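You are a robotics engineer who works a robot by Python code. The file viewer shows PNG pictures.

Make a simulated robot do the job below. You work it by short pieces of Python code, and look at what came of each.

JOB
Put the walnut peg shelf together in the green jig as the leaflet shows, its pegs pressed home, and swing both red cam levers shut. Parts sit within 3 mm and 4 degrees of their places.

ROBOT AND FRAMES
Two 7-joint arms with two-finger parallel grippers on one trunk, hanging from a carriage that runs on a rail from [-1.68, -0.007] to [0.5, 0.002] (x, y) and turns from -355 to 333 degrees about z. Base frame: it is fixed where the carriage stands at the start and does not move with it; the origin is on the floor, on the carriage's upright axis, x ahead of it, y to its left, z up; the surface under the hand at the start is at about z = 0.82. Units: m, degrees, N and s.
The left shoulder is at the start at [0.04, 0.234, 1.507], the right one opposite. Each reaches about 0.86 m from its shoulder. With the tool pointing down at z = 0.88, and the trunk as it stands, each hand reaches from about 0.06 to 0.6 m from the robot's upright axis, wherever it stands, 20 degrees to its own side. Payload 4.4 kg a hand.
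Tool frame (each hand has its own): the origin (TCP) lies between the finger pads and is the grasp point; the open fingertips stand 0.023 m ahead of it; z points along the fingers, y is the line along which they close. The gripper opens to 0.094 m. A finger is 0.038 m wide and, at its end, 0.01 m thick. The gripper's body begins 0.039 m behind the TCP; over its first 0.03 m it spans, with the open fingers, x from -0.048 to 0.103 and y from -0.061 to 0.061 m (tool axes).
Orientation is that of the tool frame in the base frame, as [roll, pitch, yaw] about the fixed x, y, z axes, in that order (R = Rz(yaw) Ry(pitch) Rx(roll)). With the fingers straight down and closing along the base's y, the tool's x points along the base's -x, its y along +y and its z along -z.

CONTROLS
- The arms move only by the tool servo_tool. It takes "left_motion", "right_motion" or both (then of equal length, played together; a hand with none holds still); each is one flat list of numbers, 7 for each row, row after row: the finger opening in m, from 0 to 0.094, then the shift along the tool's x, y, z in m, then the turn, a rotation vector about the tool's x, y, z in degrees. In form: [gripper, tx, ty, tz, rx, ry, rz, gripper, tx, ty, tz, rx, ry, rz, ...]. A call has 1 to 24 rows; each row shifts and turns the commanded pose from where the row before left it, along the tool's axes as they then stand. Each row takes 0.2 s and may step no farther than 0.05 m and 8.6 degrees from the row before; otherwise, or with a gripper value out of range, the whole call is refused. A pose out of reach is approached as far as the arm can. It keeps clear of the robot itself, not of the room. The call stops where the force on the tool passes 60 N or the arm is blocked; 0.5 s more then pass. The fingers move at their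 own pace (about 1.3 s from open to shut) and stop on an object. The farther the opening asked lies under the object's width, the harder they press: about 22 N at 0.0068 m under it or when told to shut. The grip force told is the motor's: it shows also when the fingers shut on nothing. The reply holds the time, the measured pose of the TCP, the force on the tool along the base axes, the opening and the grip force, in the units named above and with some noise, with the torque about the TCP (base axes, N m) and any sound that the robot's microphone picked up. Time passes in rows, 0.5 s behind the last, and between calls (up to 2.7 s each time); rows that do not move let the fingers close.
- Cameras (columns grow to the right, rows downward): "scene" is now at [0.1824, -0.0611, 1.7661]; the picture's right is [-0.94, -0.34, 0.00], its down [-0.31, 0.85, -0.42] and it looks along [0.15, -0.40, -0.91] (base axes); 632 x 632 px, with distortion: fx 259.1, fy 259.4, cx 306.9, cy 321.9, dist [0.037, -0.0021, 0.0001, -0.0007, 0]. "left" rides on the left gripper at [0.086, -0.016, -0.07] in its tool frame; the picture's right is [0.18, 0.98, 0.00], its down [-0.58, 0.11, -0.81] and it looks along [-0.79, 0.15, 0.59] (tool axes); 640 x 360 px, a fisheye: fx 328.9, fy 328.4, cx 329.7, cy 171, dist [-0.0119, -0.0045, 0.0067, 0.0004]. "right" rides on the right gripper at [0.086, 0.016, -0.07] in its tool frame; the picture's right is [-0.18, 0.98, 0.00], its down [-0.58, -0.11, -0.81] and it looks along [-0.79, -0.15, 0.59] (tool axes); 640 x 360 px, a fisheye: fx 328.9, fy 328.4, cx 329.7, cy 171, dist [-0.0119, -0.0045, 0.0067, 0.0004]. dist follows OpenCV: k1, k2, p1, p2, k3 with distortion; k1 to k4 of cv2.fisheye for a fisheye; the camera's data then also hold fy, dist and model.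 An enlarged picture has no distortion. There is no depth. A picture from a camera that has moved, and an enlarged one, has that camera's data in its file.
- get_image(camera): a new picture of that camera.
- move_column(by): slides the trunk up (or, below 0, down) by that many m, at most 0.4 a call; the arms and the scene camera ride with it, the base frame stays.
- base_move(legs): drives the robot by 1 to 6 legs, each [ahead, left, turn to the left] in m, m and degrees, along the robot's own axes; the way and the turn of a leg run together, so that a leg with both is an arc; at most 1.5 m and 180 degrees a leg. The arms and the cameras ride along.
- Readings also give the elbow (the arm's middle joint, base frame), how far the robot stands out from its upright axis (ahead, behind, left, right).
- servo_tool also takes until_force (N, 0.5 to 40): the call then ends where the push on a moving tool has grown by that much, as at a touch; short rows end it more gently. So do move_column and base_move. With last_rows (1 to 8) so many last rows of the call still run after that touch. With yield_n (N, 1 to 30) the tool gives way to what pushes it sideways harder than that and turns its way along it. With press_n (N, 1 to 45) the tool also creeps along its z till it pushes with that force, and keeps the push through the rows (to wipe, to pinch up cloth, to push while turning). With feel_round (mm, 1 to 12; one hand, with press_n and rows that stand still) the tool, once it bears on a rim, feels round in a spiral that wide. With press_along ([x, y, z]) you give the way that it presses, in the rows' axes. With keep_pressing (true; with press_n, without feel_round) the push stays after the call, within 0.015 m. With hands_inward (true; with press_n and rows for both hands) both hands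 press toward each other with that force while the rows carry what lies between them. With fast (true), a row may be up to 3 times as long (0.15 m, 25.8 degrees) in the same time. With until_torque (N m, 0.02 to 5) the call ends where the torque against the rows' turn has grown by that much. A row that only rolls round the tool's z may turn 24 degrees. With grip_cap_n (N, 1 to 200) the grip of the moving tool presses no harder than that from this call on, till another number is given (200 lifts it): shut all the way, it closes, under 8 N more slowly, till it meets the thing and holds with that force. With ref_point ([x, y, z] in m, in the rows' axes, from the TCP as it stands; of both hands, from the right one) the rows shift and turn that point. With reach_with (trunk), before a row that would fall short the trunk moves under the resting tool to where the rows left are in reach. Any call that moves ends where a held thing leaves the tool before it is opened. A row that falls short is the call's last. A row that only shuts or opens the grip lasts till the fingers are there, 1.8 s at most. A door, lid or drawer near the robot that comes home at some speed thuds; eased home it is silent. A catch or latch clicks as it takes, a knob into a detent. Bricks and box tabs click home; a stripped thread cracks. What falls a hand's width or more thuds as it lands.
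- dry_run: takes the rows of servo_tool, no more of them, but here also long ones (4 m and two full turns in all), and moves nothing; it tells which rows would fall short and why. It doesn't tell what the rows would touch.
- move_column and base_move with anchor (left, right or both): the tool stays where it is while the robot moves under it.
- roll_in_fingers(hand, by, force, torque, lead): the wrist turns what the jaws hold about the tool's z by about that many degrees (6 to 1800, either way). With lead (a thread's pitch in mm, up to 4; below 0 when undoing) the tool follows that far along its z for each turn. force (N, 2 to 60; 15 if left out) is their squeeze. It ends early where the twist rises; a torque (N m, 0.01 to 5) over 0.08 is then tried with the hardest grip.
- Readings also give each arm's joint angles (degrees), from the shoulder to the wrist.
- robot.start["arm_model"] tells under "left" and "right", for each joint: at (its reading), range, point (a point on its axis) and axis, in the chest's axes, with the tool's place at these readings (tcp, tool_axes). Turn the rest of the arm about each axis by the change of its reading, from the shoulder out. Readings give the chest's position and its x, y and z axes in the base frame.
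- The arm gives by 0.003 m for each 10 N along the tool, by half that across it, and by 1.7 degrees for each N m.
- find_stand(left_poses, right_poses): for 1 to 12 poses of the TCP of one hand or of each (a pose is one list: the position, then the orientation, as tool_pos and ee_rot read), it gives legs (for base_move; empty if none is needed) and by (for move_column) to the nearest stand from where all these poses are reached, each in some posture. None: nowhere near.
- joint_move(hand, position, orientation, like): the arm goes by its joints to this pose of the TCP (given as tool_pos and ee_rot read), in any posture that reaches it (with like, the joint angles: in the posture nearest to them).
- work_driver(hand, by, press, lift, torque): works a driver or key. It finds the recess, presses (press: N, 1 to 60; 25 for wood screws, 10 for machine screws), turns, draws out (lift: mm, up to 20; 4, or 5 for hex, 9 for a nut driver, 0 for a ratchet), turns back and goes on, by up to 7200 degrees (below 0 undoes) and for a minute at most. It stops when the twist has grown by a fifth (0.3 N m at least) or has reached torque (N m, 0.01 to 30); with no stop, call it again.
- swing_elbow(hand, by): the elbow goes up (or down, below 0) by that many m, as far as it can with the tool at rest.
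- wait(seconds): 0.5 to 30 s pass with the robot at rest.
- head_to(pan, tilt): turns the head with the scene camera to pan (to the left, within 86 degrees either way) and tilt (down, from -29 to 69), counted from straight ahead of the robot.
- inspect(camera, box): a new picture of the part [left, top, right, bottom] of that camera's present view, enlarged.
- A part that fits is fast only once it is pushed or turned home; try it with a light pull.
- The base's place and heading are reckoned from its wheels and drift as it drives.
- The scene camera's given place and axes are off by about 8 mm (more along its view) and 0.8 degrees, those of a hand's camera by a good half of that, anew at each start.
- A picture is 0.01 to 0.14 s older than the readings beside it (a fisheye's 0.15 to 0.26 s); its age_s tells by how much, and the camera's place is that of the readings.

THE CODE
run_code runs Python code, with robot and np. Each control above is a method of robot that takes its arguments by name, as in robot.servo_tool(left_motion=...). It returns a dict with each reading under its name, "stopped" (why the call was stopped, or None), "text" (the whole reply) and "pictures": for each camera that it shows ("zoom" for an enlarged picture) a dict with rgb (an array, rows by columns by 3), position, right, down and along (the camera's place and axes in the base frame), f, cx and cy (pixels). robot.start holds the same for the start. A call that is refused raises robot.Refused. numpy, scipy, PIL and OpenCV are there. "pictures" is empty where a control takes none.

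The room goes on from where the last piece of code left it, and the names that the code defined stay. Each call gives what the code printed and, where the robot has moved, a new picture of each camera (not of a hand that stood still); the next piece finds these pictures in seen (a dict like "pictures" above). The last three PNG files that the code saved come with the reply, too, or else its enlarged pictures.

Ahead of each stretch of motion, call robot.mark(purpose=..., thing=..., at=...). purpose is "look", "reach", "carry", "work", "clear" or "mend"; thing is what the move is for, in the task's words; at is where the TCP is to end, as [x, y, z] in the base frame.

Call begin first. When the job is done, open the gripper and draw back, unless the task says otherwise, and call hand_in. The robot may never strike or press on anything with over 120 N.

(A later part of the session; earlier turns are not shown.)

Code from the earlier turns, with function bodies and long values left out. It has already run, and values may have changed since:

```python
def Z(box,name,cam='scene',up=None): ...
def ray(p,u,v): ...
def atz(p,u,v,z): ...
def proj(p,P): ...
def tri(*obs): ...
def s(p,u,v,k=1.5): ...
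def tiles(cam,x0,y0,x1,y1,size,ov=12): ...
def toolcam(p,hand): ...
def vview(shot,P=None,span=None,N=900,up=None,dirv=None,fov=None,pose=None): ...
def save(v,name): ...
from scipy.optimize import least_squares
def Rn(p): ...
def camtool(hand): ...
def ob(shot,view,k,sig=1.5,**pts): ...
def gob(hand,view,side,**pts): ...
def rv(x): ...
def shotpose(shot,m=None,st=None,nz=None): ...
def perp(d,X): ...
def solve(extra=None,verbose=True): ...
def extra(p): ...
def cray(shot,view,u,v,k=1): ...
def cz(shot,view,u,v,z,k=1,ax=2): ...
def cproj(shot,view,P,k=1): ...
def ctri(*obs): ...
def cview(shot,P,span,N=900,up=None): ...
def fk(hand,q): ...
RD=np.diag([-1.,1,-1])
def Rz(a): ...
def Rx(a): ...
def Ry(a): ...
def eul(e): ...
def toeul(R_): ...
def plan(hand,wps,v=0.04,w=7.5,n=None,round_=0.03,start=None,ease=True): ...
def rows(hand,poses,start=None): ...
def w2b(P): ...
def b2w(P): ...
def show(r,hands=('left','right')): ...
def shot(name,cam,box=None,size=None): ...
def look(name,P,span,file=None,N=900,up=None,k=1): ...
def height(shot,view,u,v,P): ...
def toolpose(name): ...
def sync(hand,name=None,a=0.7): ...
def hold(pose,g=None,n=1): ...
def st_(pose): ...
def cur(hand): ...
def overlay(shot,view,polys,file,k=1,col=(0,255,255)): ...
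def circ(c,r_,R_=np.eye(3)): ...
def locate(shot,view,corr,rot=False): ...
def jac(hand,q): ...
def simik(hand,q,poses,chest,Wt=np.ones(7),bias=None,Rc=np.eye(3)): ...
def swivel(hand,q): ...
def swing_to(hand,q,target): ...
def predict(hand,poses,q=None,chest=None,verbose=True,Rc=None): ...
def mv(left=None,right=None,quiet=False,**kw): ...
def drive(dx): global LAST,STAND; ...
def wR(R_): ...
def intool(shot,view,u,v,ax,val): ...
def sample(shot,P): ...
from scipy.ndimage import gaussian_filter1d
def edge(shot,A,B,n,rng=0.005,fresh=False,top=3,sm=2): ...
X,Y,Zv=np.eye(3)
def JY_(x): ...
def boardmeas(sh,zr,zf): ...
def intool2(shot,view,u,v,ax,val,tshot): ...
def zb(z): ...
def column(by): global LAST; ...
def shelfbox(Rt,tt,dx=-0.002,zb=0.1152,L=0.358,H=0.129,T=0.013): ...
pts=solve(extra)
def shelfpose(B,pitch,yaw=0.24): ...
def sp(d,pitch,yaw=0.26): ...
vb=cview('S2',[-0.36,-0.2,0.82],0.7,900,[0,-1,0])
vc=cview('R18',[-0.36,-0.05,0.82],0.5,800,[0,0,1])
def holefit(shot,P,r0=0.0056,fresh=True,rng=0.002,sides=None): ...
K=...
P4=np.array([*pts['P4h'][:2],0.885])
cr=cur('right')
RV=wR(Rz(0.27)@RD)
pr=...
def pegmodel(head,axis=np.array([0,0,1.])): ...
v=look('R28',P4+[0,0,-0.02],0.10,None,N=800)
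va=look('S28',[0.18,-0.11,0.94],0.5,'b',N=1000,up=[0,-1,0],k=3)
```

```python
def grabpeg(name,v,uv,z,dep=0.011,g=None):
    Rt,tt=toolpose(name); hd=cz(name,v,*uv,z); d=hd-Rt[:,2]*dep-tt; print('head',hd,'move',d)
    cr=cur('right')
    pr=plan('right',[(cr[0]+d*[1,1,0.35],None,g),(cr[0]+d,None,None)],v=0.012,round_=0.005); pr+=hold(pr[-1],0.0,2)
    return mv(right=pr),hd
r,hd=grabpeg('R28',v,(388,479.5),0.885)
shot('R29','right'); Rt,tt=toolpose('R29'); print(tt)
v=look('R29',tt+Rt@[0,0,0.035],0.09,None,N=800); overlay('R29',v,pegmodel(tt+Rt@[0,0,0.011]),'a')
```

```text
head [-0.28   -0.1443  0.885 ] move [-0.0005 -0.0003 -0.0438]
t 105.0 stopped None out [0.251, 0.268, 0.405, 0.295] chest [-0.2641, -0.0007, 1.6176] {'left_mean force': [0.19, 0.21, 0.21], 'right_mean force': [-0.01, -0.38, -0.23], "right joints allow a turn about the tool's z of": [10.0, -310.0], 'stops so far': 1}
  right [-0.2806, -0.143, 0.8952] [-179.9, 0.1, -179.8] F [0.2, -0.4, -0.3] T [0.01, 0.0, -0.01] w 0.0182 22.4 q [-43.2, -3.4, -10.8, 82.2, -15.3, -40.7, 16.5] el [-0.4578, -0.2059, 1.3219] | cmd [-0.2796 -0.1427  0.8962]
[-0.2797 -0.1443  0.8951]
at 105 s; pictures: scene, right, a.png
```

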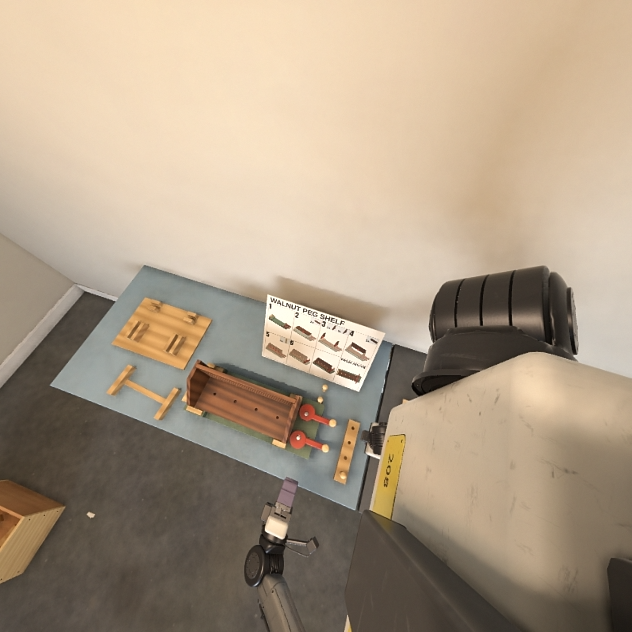

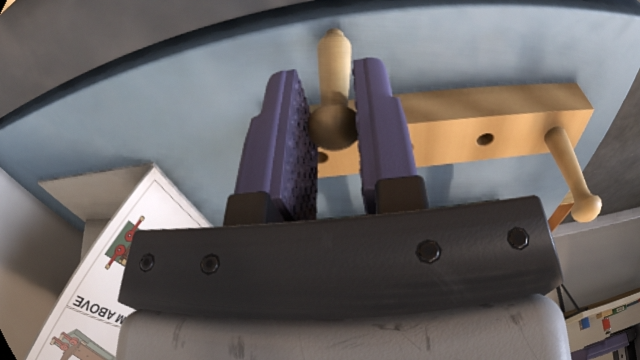

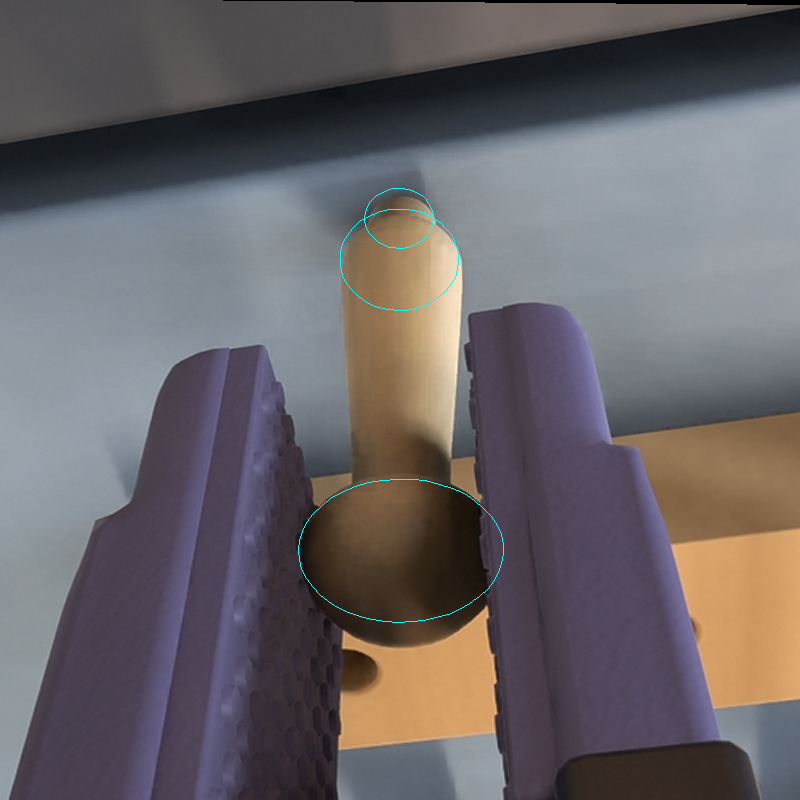

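```python
cr=cur('right'); k=w2b(K[3])
pr=plan('right',[(cr[0]+[0,0,0.09],None,None),([-0.10,-0.105,1.105],None,None),([k[0]-0.012,k[1]+0.002,1.105],None,None),([k[0]+0.001,k[1]+0.001,1.01],None,None),([k[0]+0.001,k[1]+0.001,0.969],None,None)],v=0.04,round_=0.04)
predict('right',pr); print(np.array([x[0] for x in pr]))
robot.mark(purpose='carry',thing='first peg to its hole in the back board',at=[float(k[0]),float(k[1]),0.94])
r=mv(right=pr)
shot('R30','right'); shot('L30','left'); Rt,tt=toolpose('R30'); print(tt)
v=look('R30',K[3]+[0,0,0.012],0.05,'a',N=800)
vl=look('L30',K[3]+[0,0,0.04],0.14,'b',N=700,up=[0,0,1])
```

```text
right elbow ymin -0.208 zmin 1.256 end [-0.1591 -0.153   1.2573] q [  6. -12.  -4.  66. -13. -73.   8.] margin [ 14.   8. 131.  23. 146.  18. 156.] sw -3
[[-0.2796 -0.1427  0.9151]
 [-0.2793 -0.1427  0.9529]
 [-0.2693 -0.1406  0.9852]
 [-0.2446 -0.1354  1.0093]
 [-0.2134 -0.1288  1.0299]
 [-0.1823 -0.1223  1.0505]
 [-0.1512 -0.1158  1.0711]
 [-0.1198 -0.1094  1.0909]
 [-0.0858 -0.1054  1.1026]
 [-0.0487 -0.104   1.105 ]
 [-0.0108 -0.1032  1.105 ]
 [ 0.0271 -0.1024  1.105 ]
 [ 0.065  -0.1016  1.105 ]
 [ 0.1012 -0.1009  1.103 ]
 [ 0.124  -0.1007  1.0858]
 [ 0.1324 -0.101   1.052 ]
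 [ 0.1371 -0.1013  1.0144]
 [ 0.1381 -0.1014  0.9842]
 [ 0.1381 -0.1014  0.969 ]]
t 109.3 stopped None out [0.451, 0.094, 0.404, 0.3] chest [-0.265, -0.0008, 1.6168] {"right joints allow a turn about the tool's z of": [10.0, -240.0], 'stops so far': 1}
  right [0.1372, -0.1014, 0.9689] [-179.9, 0.1, -179.8] F [-0.8, -0.6, -0.4] T [-0.02, -0.02, 0.02] w 0.0182 22.4 q [5.9, -9.2, -9.8, 65.7, -8.5, -73.2, 12.5] el [-0.1582, -0.1718, 1.2535] | cmd [ 0.1381 -0.1014  0.969 ]
[ 0.138  -0.1015  0.9686]
at 109 s; pictures: scene, right, a.png, b.png
```

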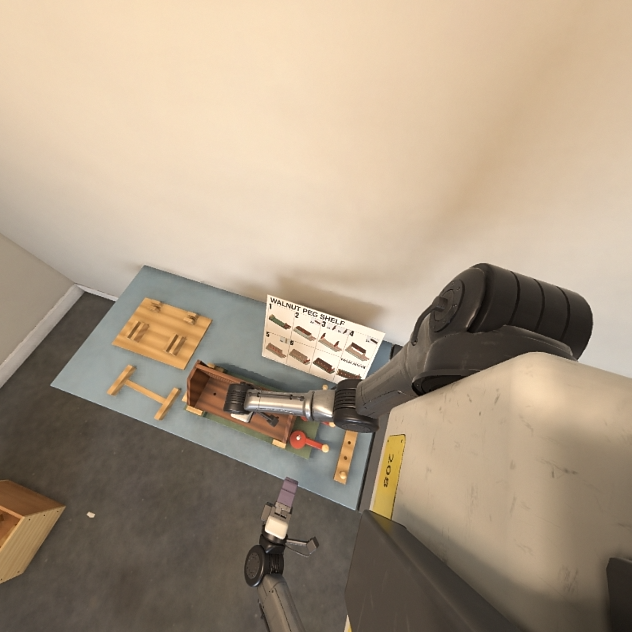

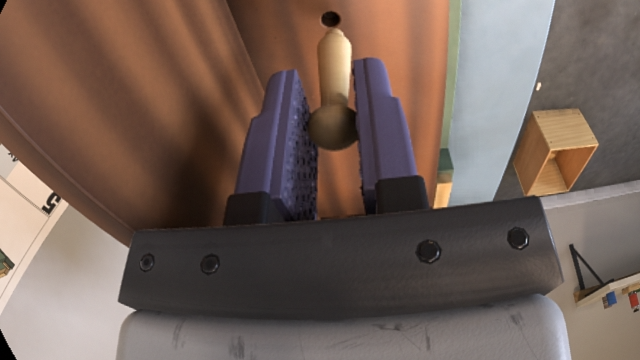

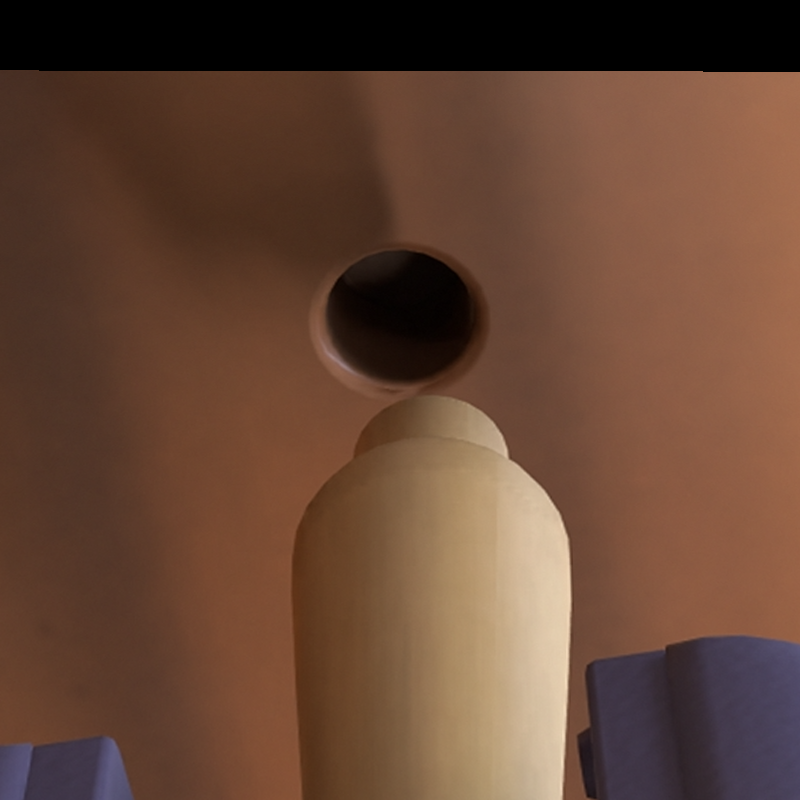

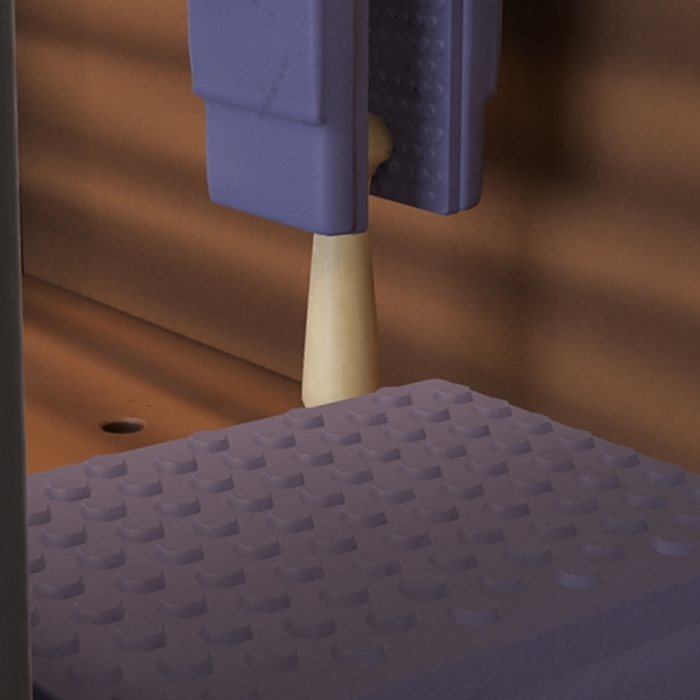

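```python
def aim(name,v,holeuv,tenuv,ztip):
    Rt,tt=toolpose(name); h=cz(name,v,*holeuv,0.876); t_=cz(name,v,*tenuv,tt[2]-ztip+0.001)
    print('hole',h,'tenon',t_,'in tool',Rt.T@(t_-tt),'d',h-t_); overlay(name,v,[circ(h,0.006),circ(t_,0.00475),circ(t_+[0,0,0.011],0.0078)],'a')
    return h-t_+[0,0,0.001]
d=aim('R30',v,(399,320),(431.5,461.5),0.0745)
cr=cur('right'); top=cr[0]+d
pr=plan('right',[(top+[0,0,0.006],None,None)],n=3,ease=False)
pr+=plan('right',[(top+[0,0,-0.0125],None,None)],start=st_(pr[-1]),n=9,ease=False)
robot.mark(purpose='work',thing='first peg pressed home',at=list(map(float,top-[0,0,0.0105])))
r=mv(right=pr,until_force=8)
shot('R31','right'); Rt,tt=toolpose('R31'); print(tt,'shoulder above board',tt[2]-0.064-0.876)
v=look('R31',K[3]+[0,0,0.025],0.09,'b',N=700)
```

```text
hole [ 0.1384 -0.1031  0.876 ] tenon [ 0.1385 -0.1011  0.8951] in tool [-0.0003  0.0006  0.0735] d [-0.     -0.002  -0.0191]
t 112.0 stopped stopped in row 11 (right hand): the force on the tool changed by as much as was asked; the commanded pose now lies on the row's line, as far along as the tool got out [0.45, 0.095, 0.405, 0.3] chest [-0.265, -0.0008, 1.6166] {"right joints allow a turn about the tool's z of": [10.0, -230.0], 'stops so far': 1, 'stopped in row 11 (right hand)': "the force on the tool changed by as much as was asked; the commanded pose now lies on the row's line, as far along as the tool got"}
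  right [0.1355, -0.1027, 0.9453] [-179.9, 0.1, -179.8] F [0.5, 0.8, -2.2] T [0.03, -0.05, -0.01] w 0.0182 22.3 q [7.6, -9.0, -9.4, 59.2, -8.2, -68.4, 12.8] el [-0.1477, -0.1743, 1.2582] | cmd [ 0.1355 -0.1027  0.9453]
[ 0.1366 -0.1035  0.9456] shoulder above board 0.005610369198622345
at 112 s; pictures: scene, right, a.png, b.png
```

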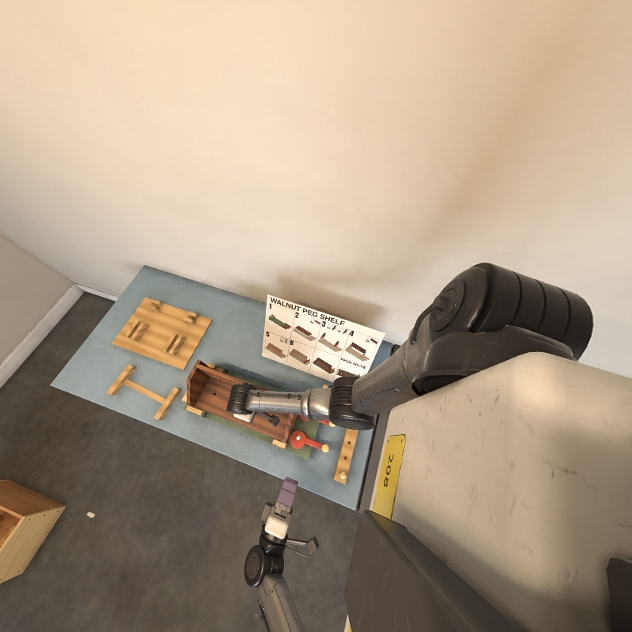

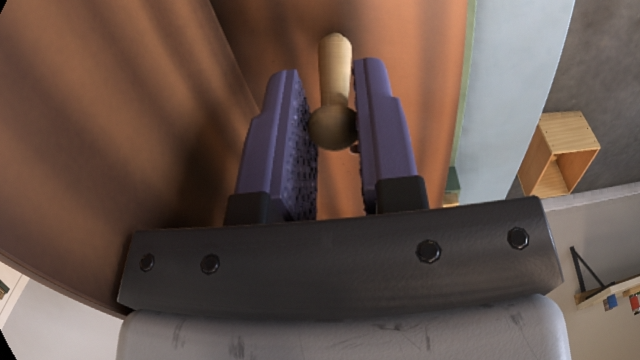

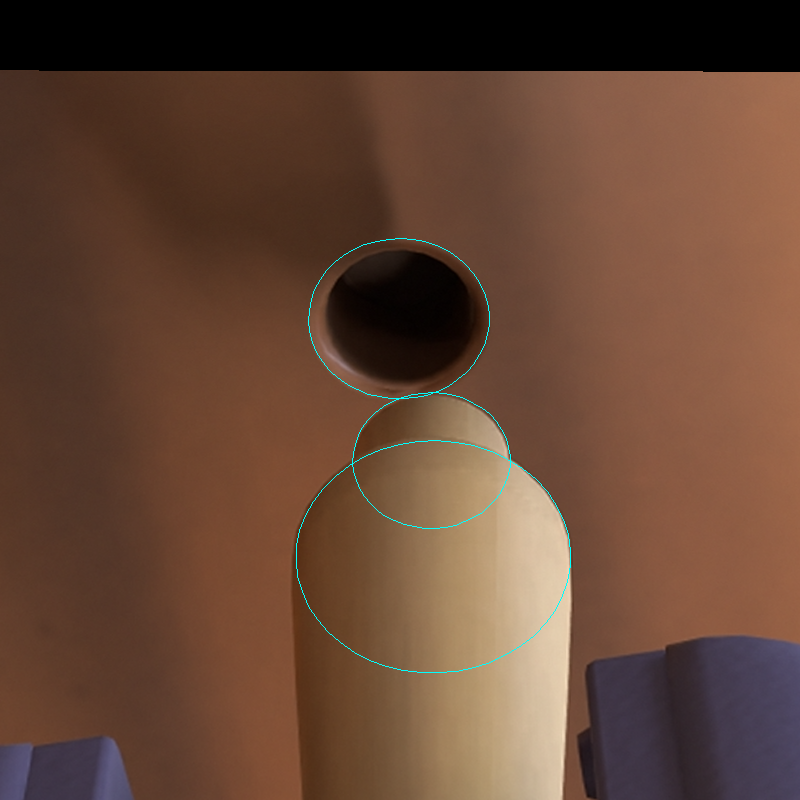

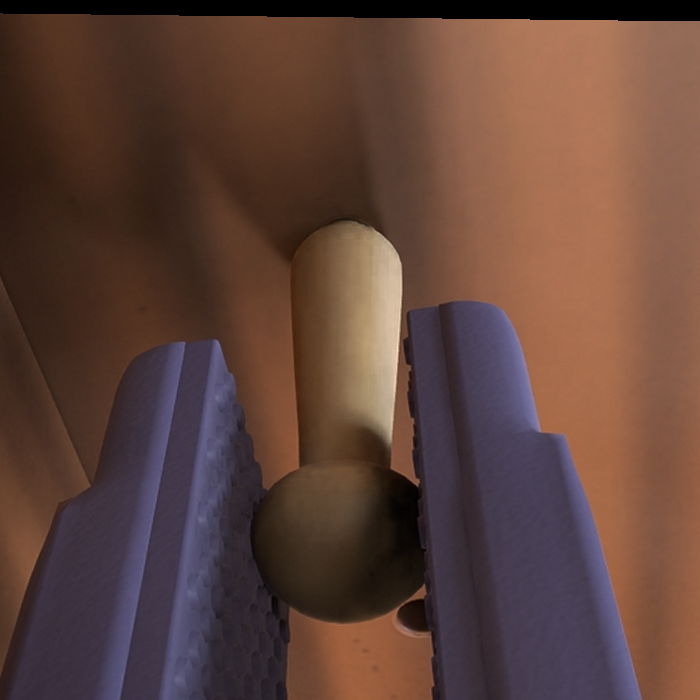

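```python
cr=cur('right')
pr=plan('right',[(cr[0]+[0.001,0,-0.014],None,None)],n=7,ease=False); pr+=hold(pr[-1],n=1)
r=mv(right=pr,until_force=35)
shot('R32','right'); Rt,tt=toolpose('R32'); print(tt,'shoulder above board',tt[2]-0.064-0.876)
v=look('R32',K[3]+[0,0,0.025],0.09,None,N=800); overlay('R32',v,pegmodel(tt+Rt@[-0.0003,0.0003,0.0095])[:2],'a')
```

```text
t 113.9 stopped None out [0.455, 0.094, 0.404, 0.3] chest [-0.2645, -0.001, 1.6169] {"right joints allow a turn about the tool's z of": [10.0, -230.0], 'heard': 'snap', 'stops so far': 1}
  right [0.142, -0.1018, 0.9392] [180.0, 0.5, -179.7] F [-0.8, -0.9, 18.7] T [-0.01, -0.01, 0.02] w 0.0183 21.9 q [8.8, -9.1, -9.4, 56.4, -8.3, -66.5, 13.2] el [-0.1381, -0.1721, 1.2568] | cmd [ 0.1365 -0.1027  0.9313]
[ 0.1413 -0.1031  0.9392] shoulder above board -0.0007608795048889005
at 114 s; pictures: scene, right, a.png
```

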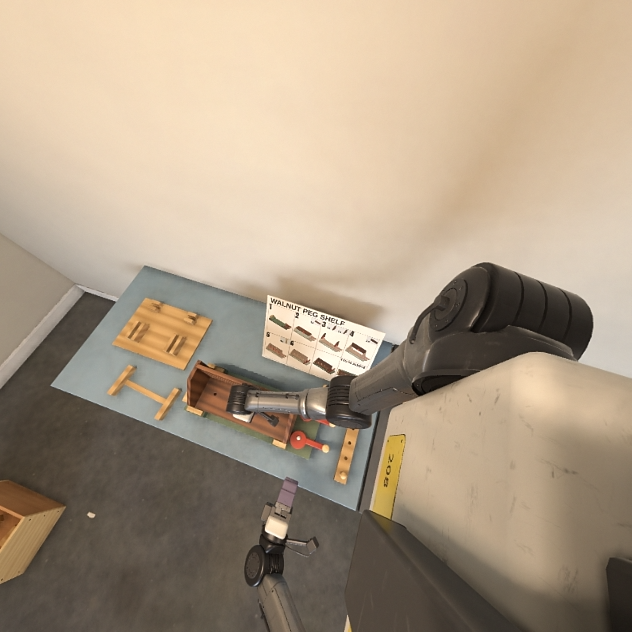

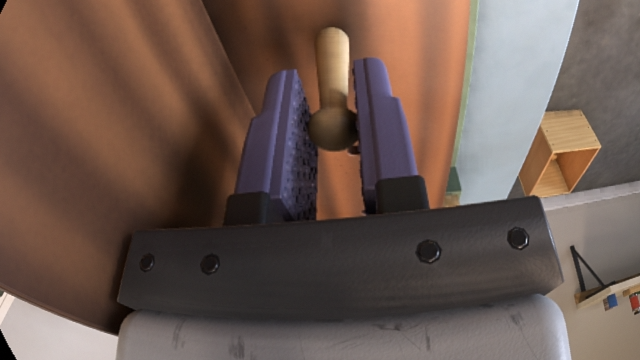

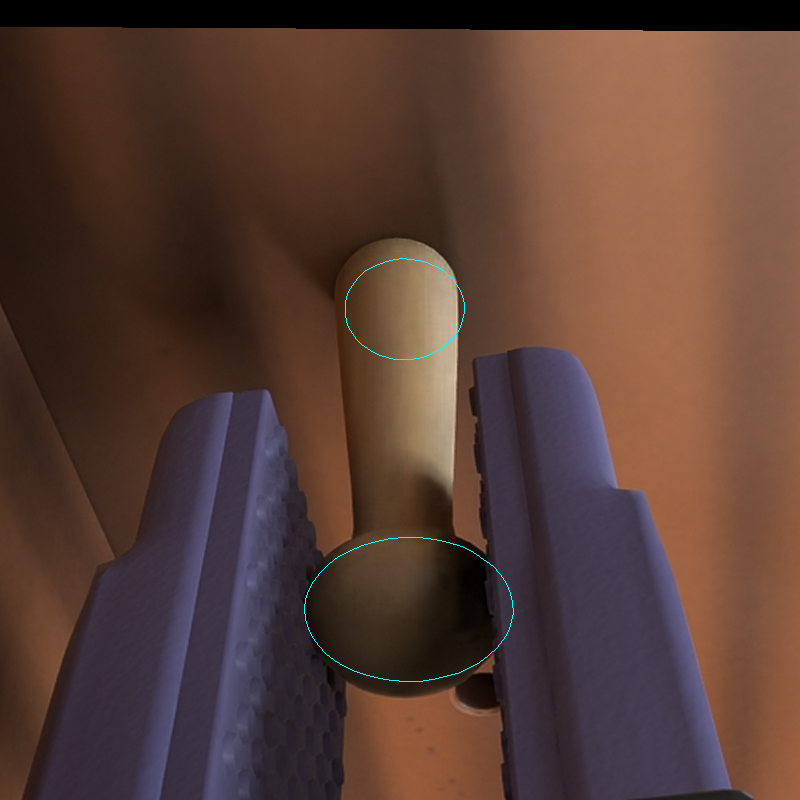

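```python
cr=cur('right')
pr=plan('right',[(cr[0]+[0,0,0.0115],None,None)],n=4); pr+=hold(pr[-1],n=2)
r=mv(right=pr)
shot('R33','right'); shot('L33','left'); Rt,tt=toolpose('R33'); print(tt,'shoulder above board',tt[2]-0.064-0.876)
v=look('R33',K[3]+[0,0,0.025],0.09,None,N=800); overlay('R33',v,pegmodel(tt+Rt@[-0.0003,0.0003,0.0095])[:2],'a')
vl=look('L33',K[3]+[0,0,0.04],0.08,None,N=700,up=[0,0,1]); overlay('L33',vl,[[K[3],K[3]+[0,0,0.06]]],'b')
```

```text
t 115.2 stopped None out [0.45, 0.095, 0.405, 0.3] chest [-0.2653, -0.0008, 1.6167] {'left_mean force': [0.13, -0.11, -0.07], 'right_mean force': [-0.56, -0.41, -8.06], "right joints allow a turn about the tool's z of": [10.0, -230.0], 'stops so far': 1}
  right [0.1363, -0.104, 0.9395] [-179.7, -0.1, -179.7] F [-1.0, 0.3, -8.7] T [0.01, 0.08, 0.01] w 0.0182 22.0 q [8.1, -9.0, -9.4, 57.8, -8.2, -67.6, 13.0] el [-0.1447, -0.1721, 1.2568] | cmd [ 0.1365 -0.1027  0.9428]
[ 0.1361 -0.1038  0.9401] shoulder above board 0.00010077446860046191
at 115 s; pictures: scene, right, a.png, b.png
```

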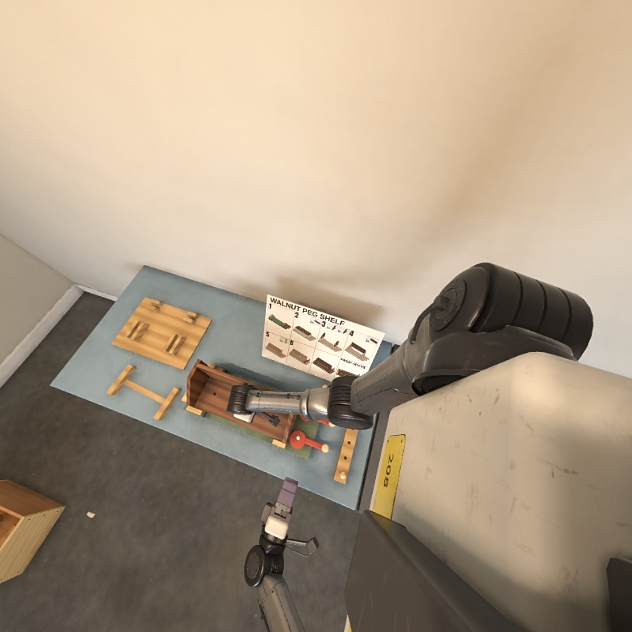

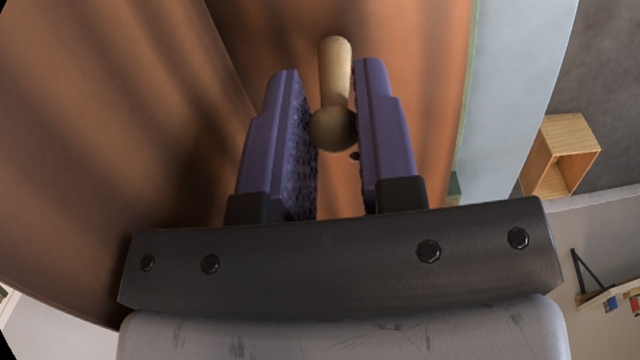

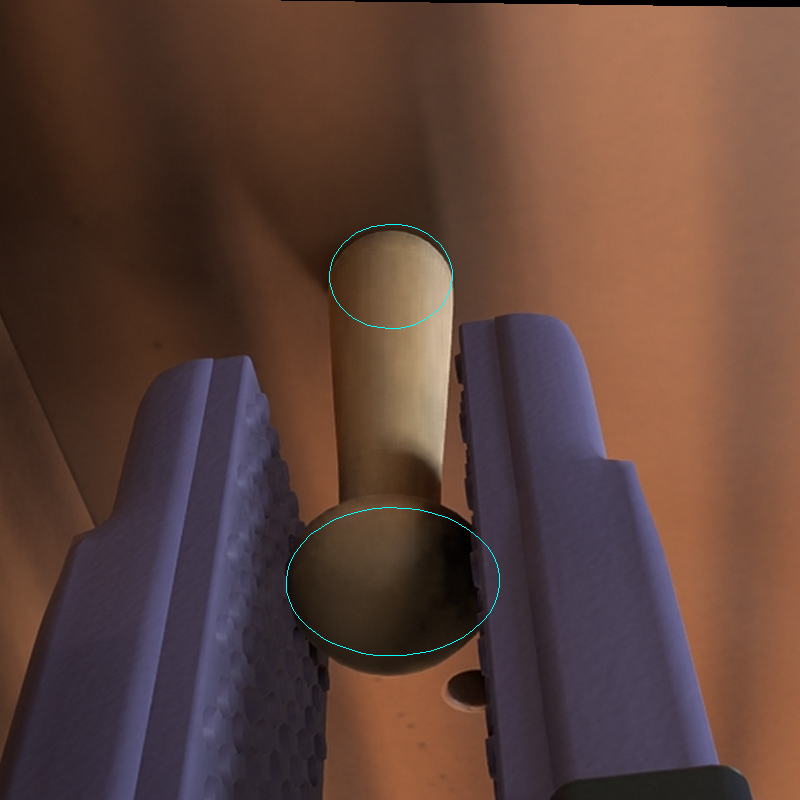

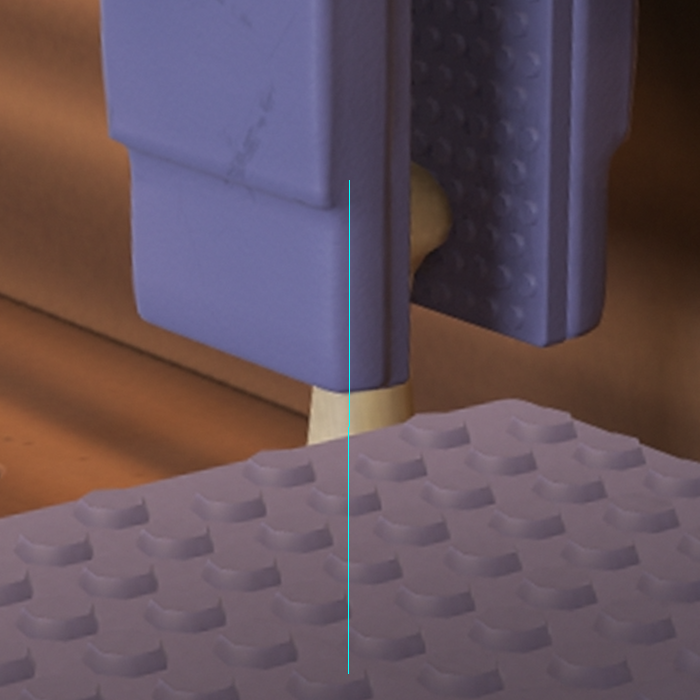

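```python
cr=cur('right'); p1=cr[0]+[0.0005,0,-0.0032]
P1=np.array([*pts['H4'][:2],0.8985])
pr=[(p1,cr[1],0.0),(p1,cr[1],0.0),(p1,cr[1],0.04)]
pr+=plan('right',[(p1+[0,0.002,0.075],None,None),(p1+[-0.01,0.01,0.125],None,None),([-0.10,-0.075,1.06],None,None),(w2b(P1+[0,0,0.115]),None,None),(w2b(P1+[0,0,0.055]),None,None)],start=st_(pr[-1]),v=0.04,round_=0.025)
predict('right',pr)
robot.mark(purpose='reach',thing='second peg, in the peg holder',at=list(map(float,w2b(P1+[0,0,0.011]))))
r=mv(right=pr)
shot('R34','right'); shot('S34','scene'); shot('L34','left')
v=look('R34',P1+[0,0,-0.02],0.10,None,N=800); overlay('R34',v,pegmodel(P1)[:2],'a'); print(toolpose('R34')[1],cproj('R34',v,P1))
va=look('S34',[0.18,-0.11,0.94],0.5,None,N=1200,up=[0,-1,0],k=3); overlay('S34',va,pegmodel(K[3]+[0,0,0.0545])[:1],'b')
vl=look('L34',K[3]+[0,0,0.04],0.08,None,N=700,up=[0,0,1]); overlay('L34',vl,[[K[3],K[3]+[0,0,0.061]]],'c')
for i in (1,2,4): print(i,holefit('S34',K[i]))
```

```text
right elbow ymin -0.173 zmin 1.248 end [-0.4326 -0.1583  1.3114] q [-38.  -9. -26.  88. -27. -58.  30.] margin [ 23.  13. 119.  33. 136.  24. 142.] sw 14
t 119.8 stopped None out [0.251, 0.244, 0.404, 0.298] chest [-0.265, -0.0008, 1.6168] {"right joints allow a turn about the tool's z of": [0.0, -310.0], 'stops so far': 1}
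  right [-0.2148, -0.0148, 0.9533] [-179.8, -0.1, -179.8] F [-0.1, -0.4, -1.0] T [0.0, 0.0, 0.01] w 0.04 0.0 q [-37.2, -7.0, -28.9, 88.0, -26.0, -59.5, 33.3] el [-0.4285, -0.1721, 1.3055] | cmd [-0.2144 -0.0135  0.9535]
[-0.2142 -0.0154  0.9538] [[401.0742 488.8744]]
1 (array([ 0.305, -0.102,  0.876]), np.float64(0.005064028931556556))
2 (array([ 0.2212, -0.1023,  0.876 ]), np.float64(0.0052571667590085094))
4 (array([ 0.0539, -0.1037,  0.876 ]), np.float64(0.005041849459292763))
at 120 s; pictures: scene, right, a.png, b.png, c.png
```

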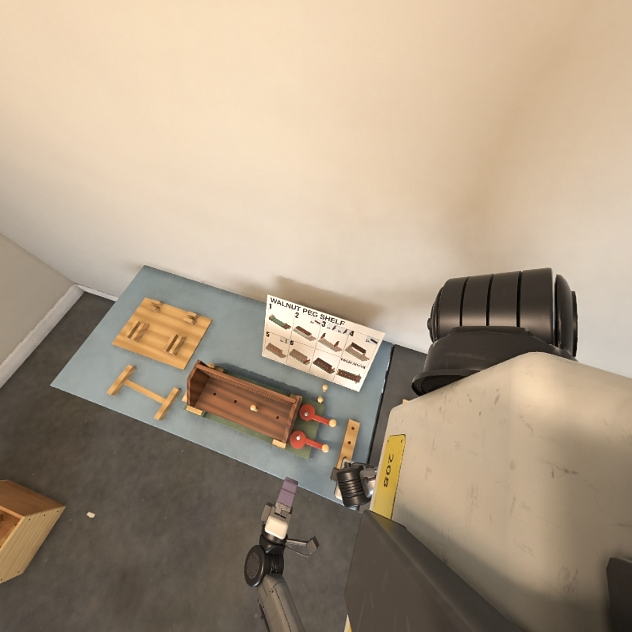

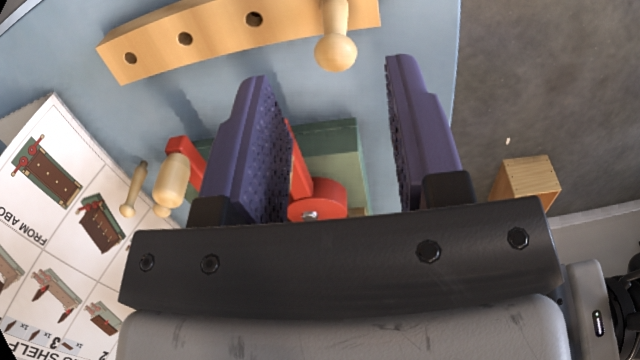

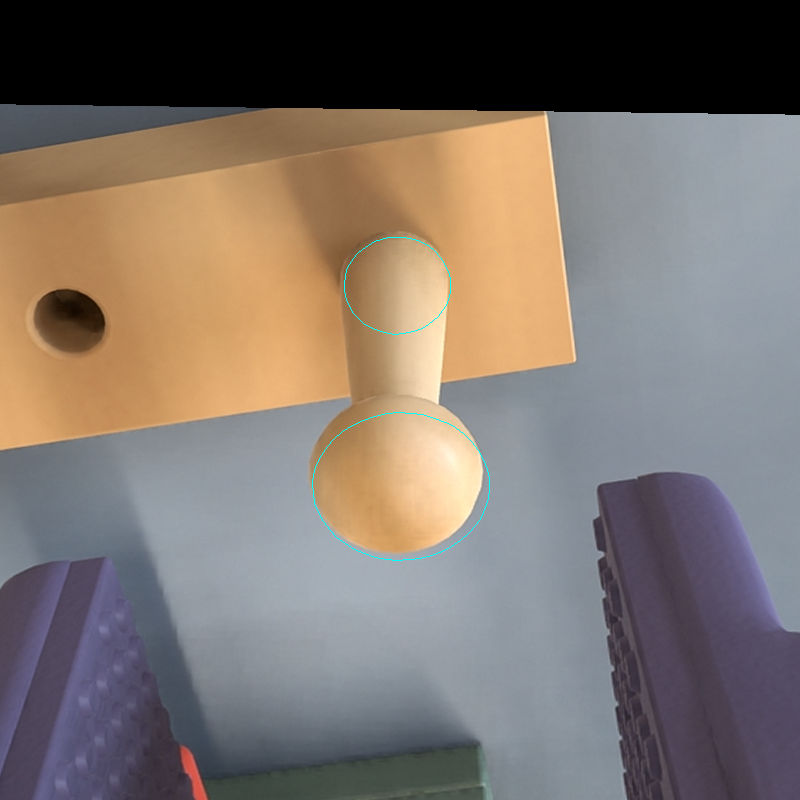

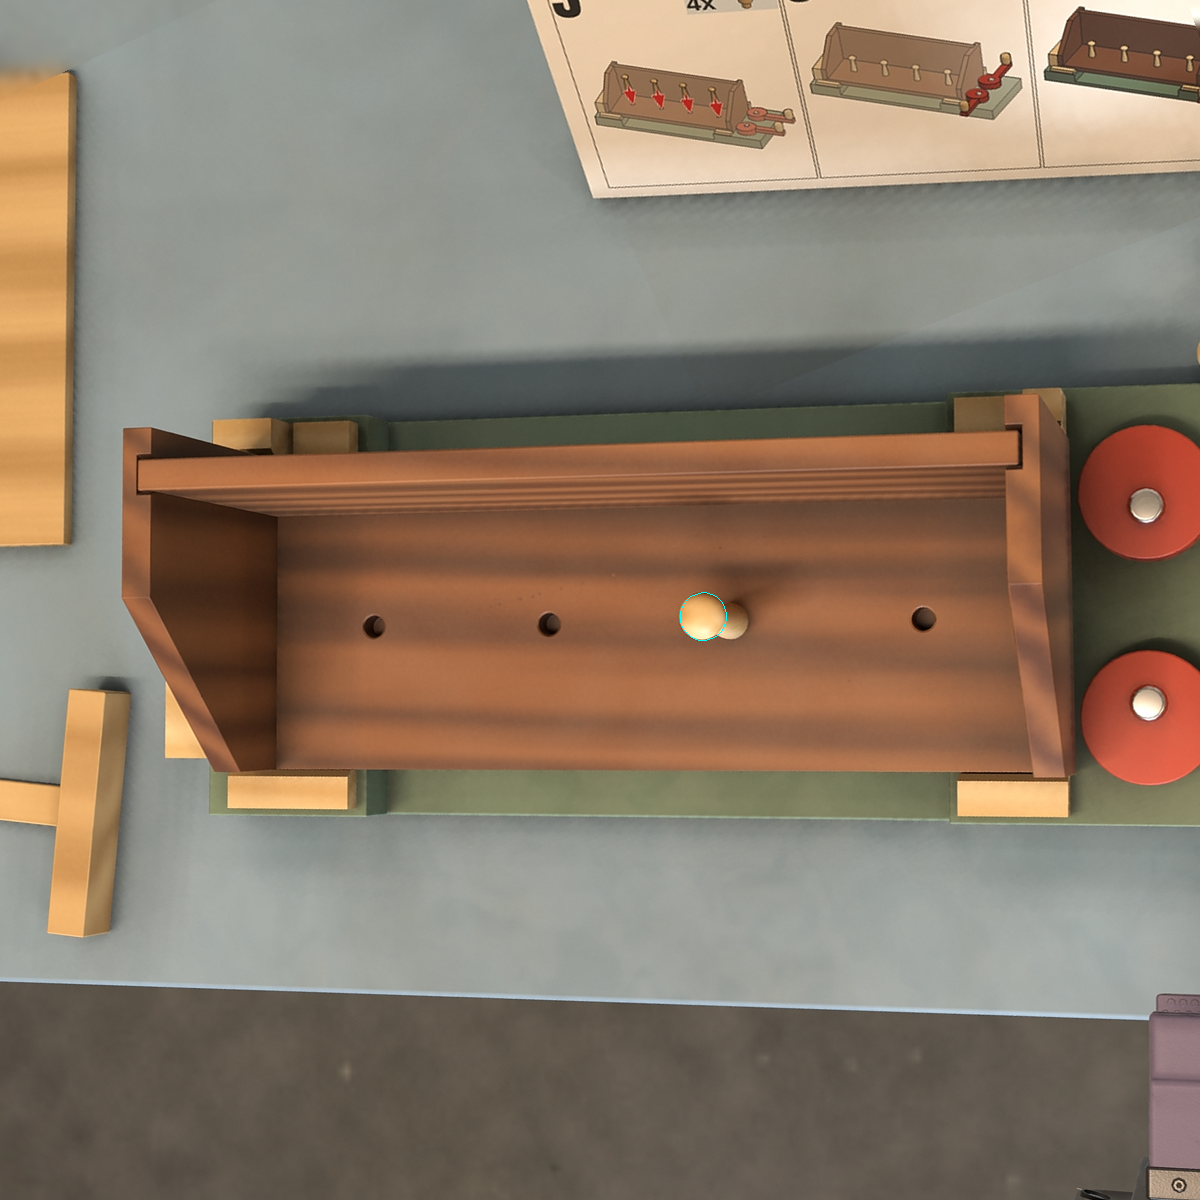

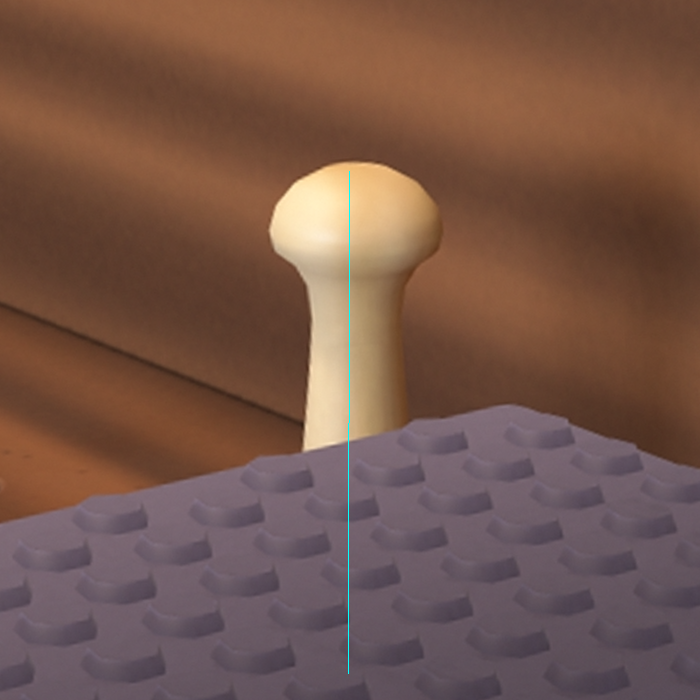

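```python
r,hd=grabpeg('R34',v,(396,473.5),0.8985,dep=0.012)
assert r['stopped'] is None and 0.016<r['right_width']<0.021
shot('R35','right'); Rt,tt=toolpose('R35'); ZT=tt[2]-0.844+0.0105; print(tt,'ztip',ZT)
cr=cur('right'); K[4]=np.array([0.054,-0.1036,0.876]); k=w2b(K[4])
pr=plan('right',[(cr[0]+[0,0,0.022],None,None)],n=3,ease=False)
pr+=plan('right',[(cr[0]+[0,0,0.09],None,None),([-0.08,-0.09,1.105],None,None),([k[0]+0.001,k[1]+0.002,1.105],None,None),([k[0]+0.001,k[1]-0.0005,1.01],None,None),([k[0]+0.001,k[1]-0.0005,0.969],None,None)],start=st_(pr[-1]),v=0.036,round_=0.03)
predict('right',pr); print(np.array([x[0] for x in pr]))
robot.mark(purpose='carry',thing='second peg to its hole in the back board',at=[float(k[0]),float(k[1]),0.942])
r=mv(right=pr)
shot('R36','right',(0,0,640,230),160); shot('L36','left'); shot('S36','scene'); Rt,tt=toolpose('R36'); print(tt)
v=look('R36',K[4]+[0.03,0.01,0.03],0.2,'a',N=1000)
vl=look('L36',K[4]+[-0.02,0,0.11],0.2,'b',N=900,up=[0,0,1])
```

```text
head [-0.2158 -0.0143  0.8985] move [-0.0016  0.0011 -0.0433]
t 122.2 stopped None out [0.251, 0.219, 0.404, 0.299] chest [-0.265, -0.0008, 1.6168] {'left_mean force': [-0.04, 0.17, -0.25], 'right_mean force': [-0.32, -0.12, 0.13], "right joints allow a turn about the tool's z of": [0.0, -300.0], 'stops so far': 1}
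  right [-0.217, -0.0133, 0.911] [-179.8, -0.1, -179.8] F [0.0, 0.3, 1.6] T [0.0, 0.0, 0.04] w 0.0186 22.1 q [-32.9, -7.9, -27.5, 77.0, -26.4, -53.0, 35.9] el [-0.4064, -0.1655, 1.2943] | cmd [-0.216  -0.0124  0.9102]
[-0.2159 -0.0142  0.9107] ztip 0.07720816874364904
right elbow ymin -0.187 zmin 1.245 end [-0.2417 -0.1841  1.2449] q [ -7.  -7. -14.  80.  -9. -75.  14.] margin [ 25.  15. 117.  25. 137.  17. 136.] sw 7
[[-0.216  -0.0124  0.9175]
 [-0.216  -0.0124  0.9249]
 [-0.216  -0.0124  0.9322]
 [-0.216  -0.0124  0.9501]
 [-0.2145 -0.0132  0.9851]
 [-0.1999 -0.0215  1.012 ]
 [-0.1745 -0.0361  1.0322]
 [-0.1486 -0.0508  1.0521]
 [-0.1227 -0.0656  1.0721]
 [-0.0967 -0.0803  1.0918]
 [-0.0668 -0.0902  1.1036]
 [-0.0317 -0.094   1.105 ]
 [ 0.004  -0.0969  1.105 ]
 [ 0.0378 -0.0998  1.103 ]
 [ 0.0537 -0.1016  1.0831]
 [ 0.0543 -0.1026  1.0479]
 [ 0.0543 -0.1034  1.012 ]
 [ 0.0543 -0.1036  0.9833]
 [ 0.0543 -0.1036  0.969 ]]
t 126.4 stopped None out [0.369, 0.095, 0.405, 0.298] chest [-0.265, -0.0008, 1.6167] {"right joints allow a turn about the tool's z of": [20.0, -280.0], 'stops so far': 1}
  right [0.0545, -0.1022, 0.9696] [-179.8, -0.1, -179.8] F [0.1, -0.4, 0.6] T [-0.03, -0.01, 0.04] w 0.0186 22.6 q [-6.8, -6.6, -13.9, 80.1, -8.3, -75.2, 14.5] el [-0.2358, -0.1822, 1.2469] | cmd [ 0.0543 -0.1036  0.969 ]
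[ 0.0549 -0.103   0.9693]
at 126 s; pictures: scene, right, a.png, b.png
```

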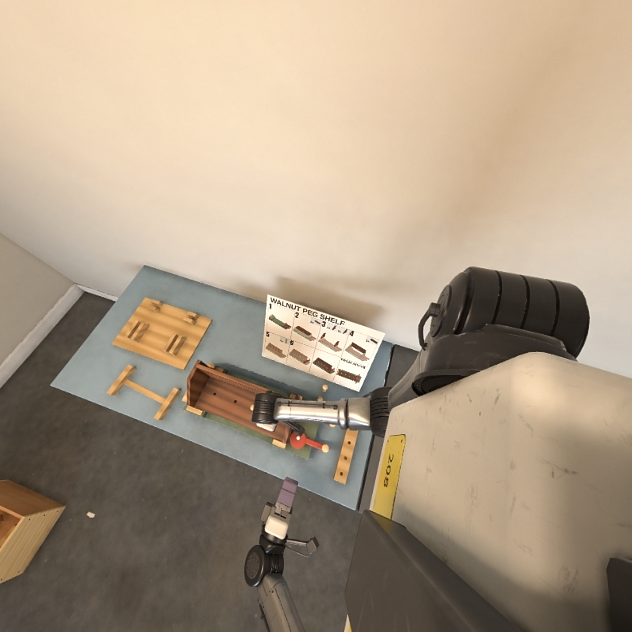

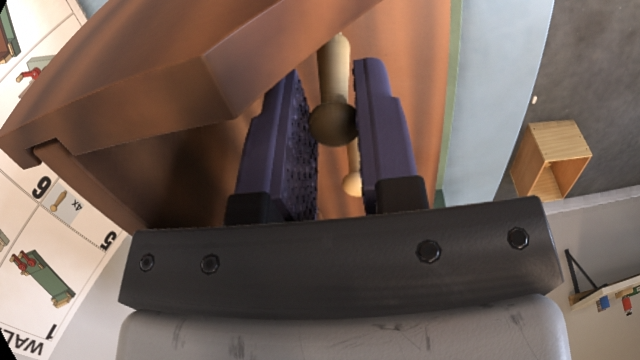

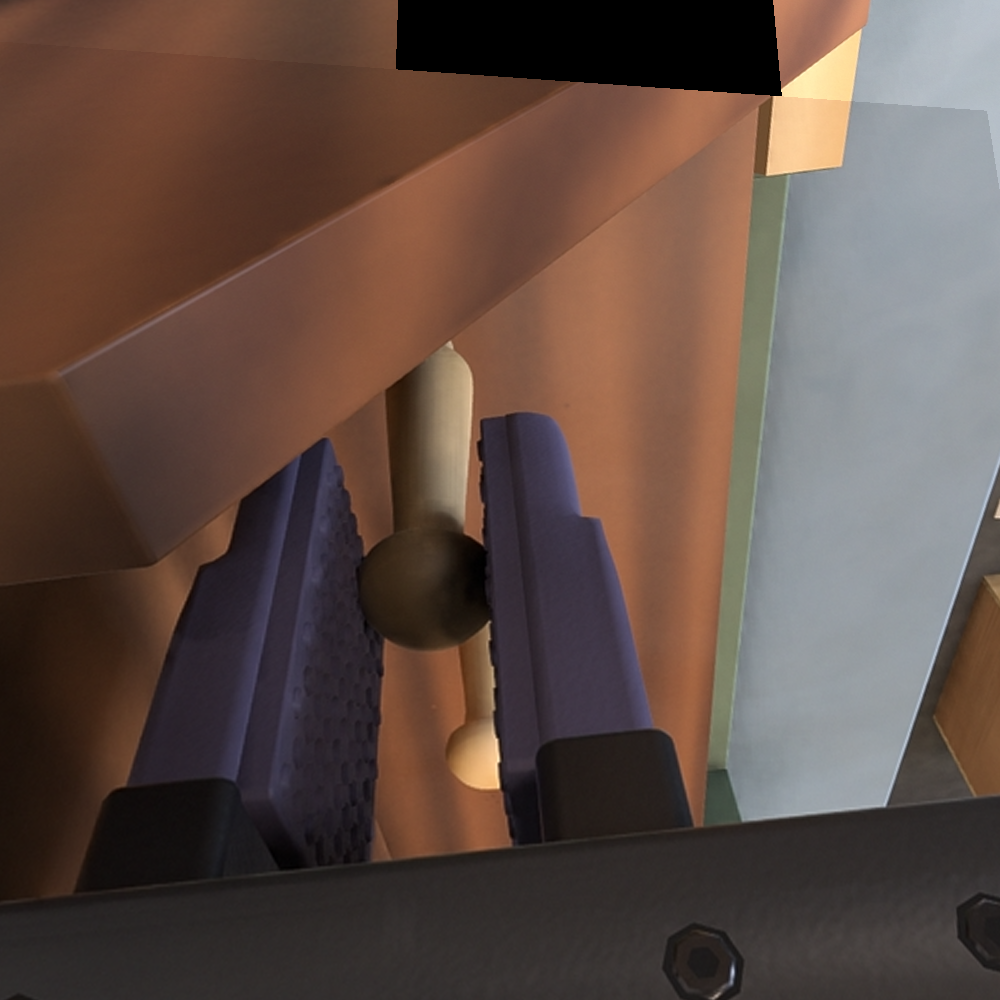

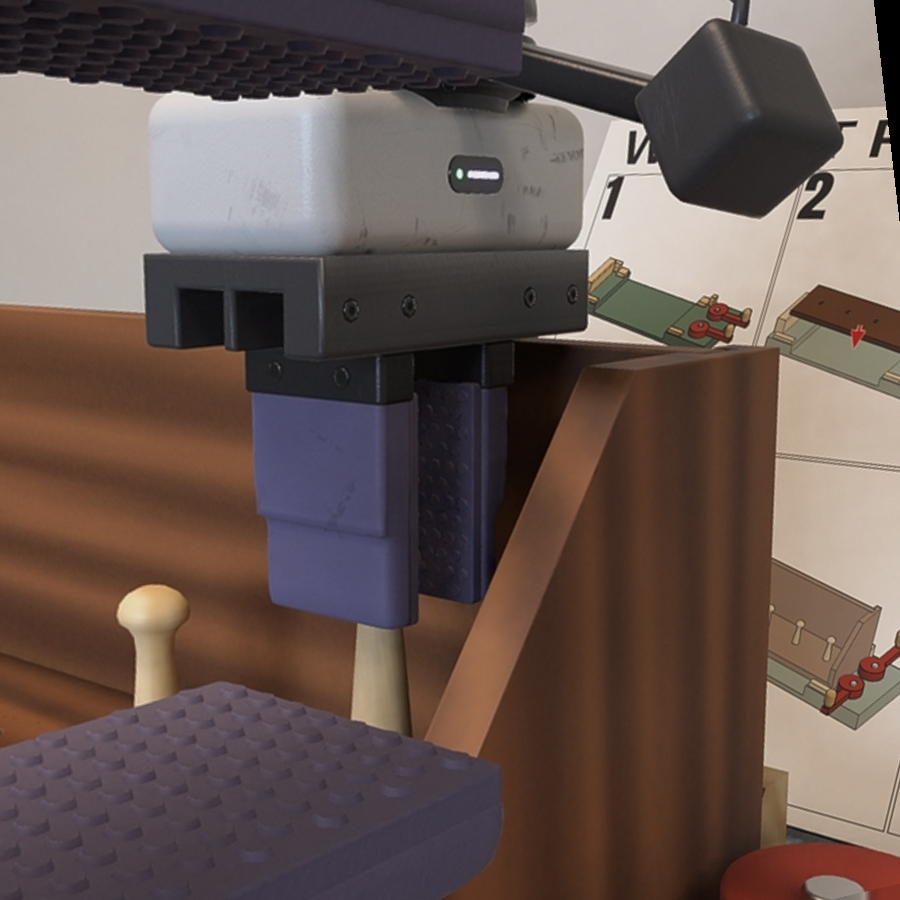

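```python
print(cproj('R36',v,[pts['rRo1'],pts['jLFib'],K[3]+[0,0,0.0545]]), cz('R36',v,842,166,pts['rRo1'][2]),pts['rRo1'])
print('board front',edge('R36',[0.045,-0.038,0.876],[0.065,-0.038,0.876],Y,rng=0.003,fresh=True,top=1),edge('S36',[0.07,-0.038,0.876],[0.09,-0.038,0.876],Y,rng=0.003,fresh=True,top=1))
Rt,tt=toolpose('R36')
v2=look('R36',tt+Rt@[0,0,0.045],0.06,None,N=900); overlay('R36',v2,pegmodel(tt+Rt@[0,0.0005,0.0122]),'a')
vl2=look('L36',tt+Rt@[0,0,0.04],0.06,None,N=600,up=[0,0,1]); overlay('L36',vl2,[[tt+Rt@[0,0,0.0],tt+Rt@[0,0,0.077]]],'b')
```

```text
[[843.1108 171.4299]
 [725.7721 776.0823]
 [488.6509 763.091 ]] [ 0.0391 -0.0194  0.8704] [ 0.0402 -0.019   0.8704]
board front [(-38.4, 11.6)] [(-38.3, 8.9)]
at 126 s; pictures: a.png, b.png
```

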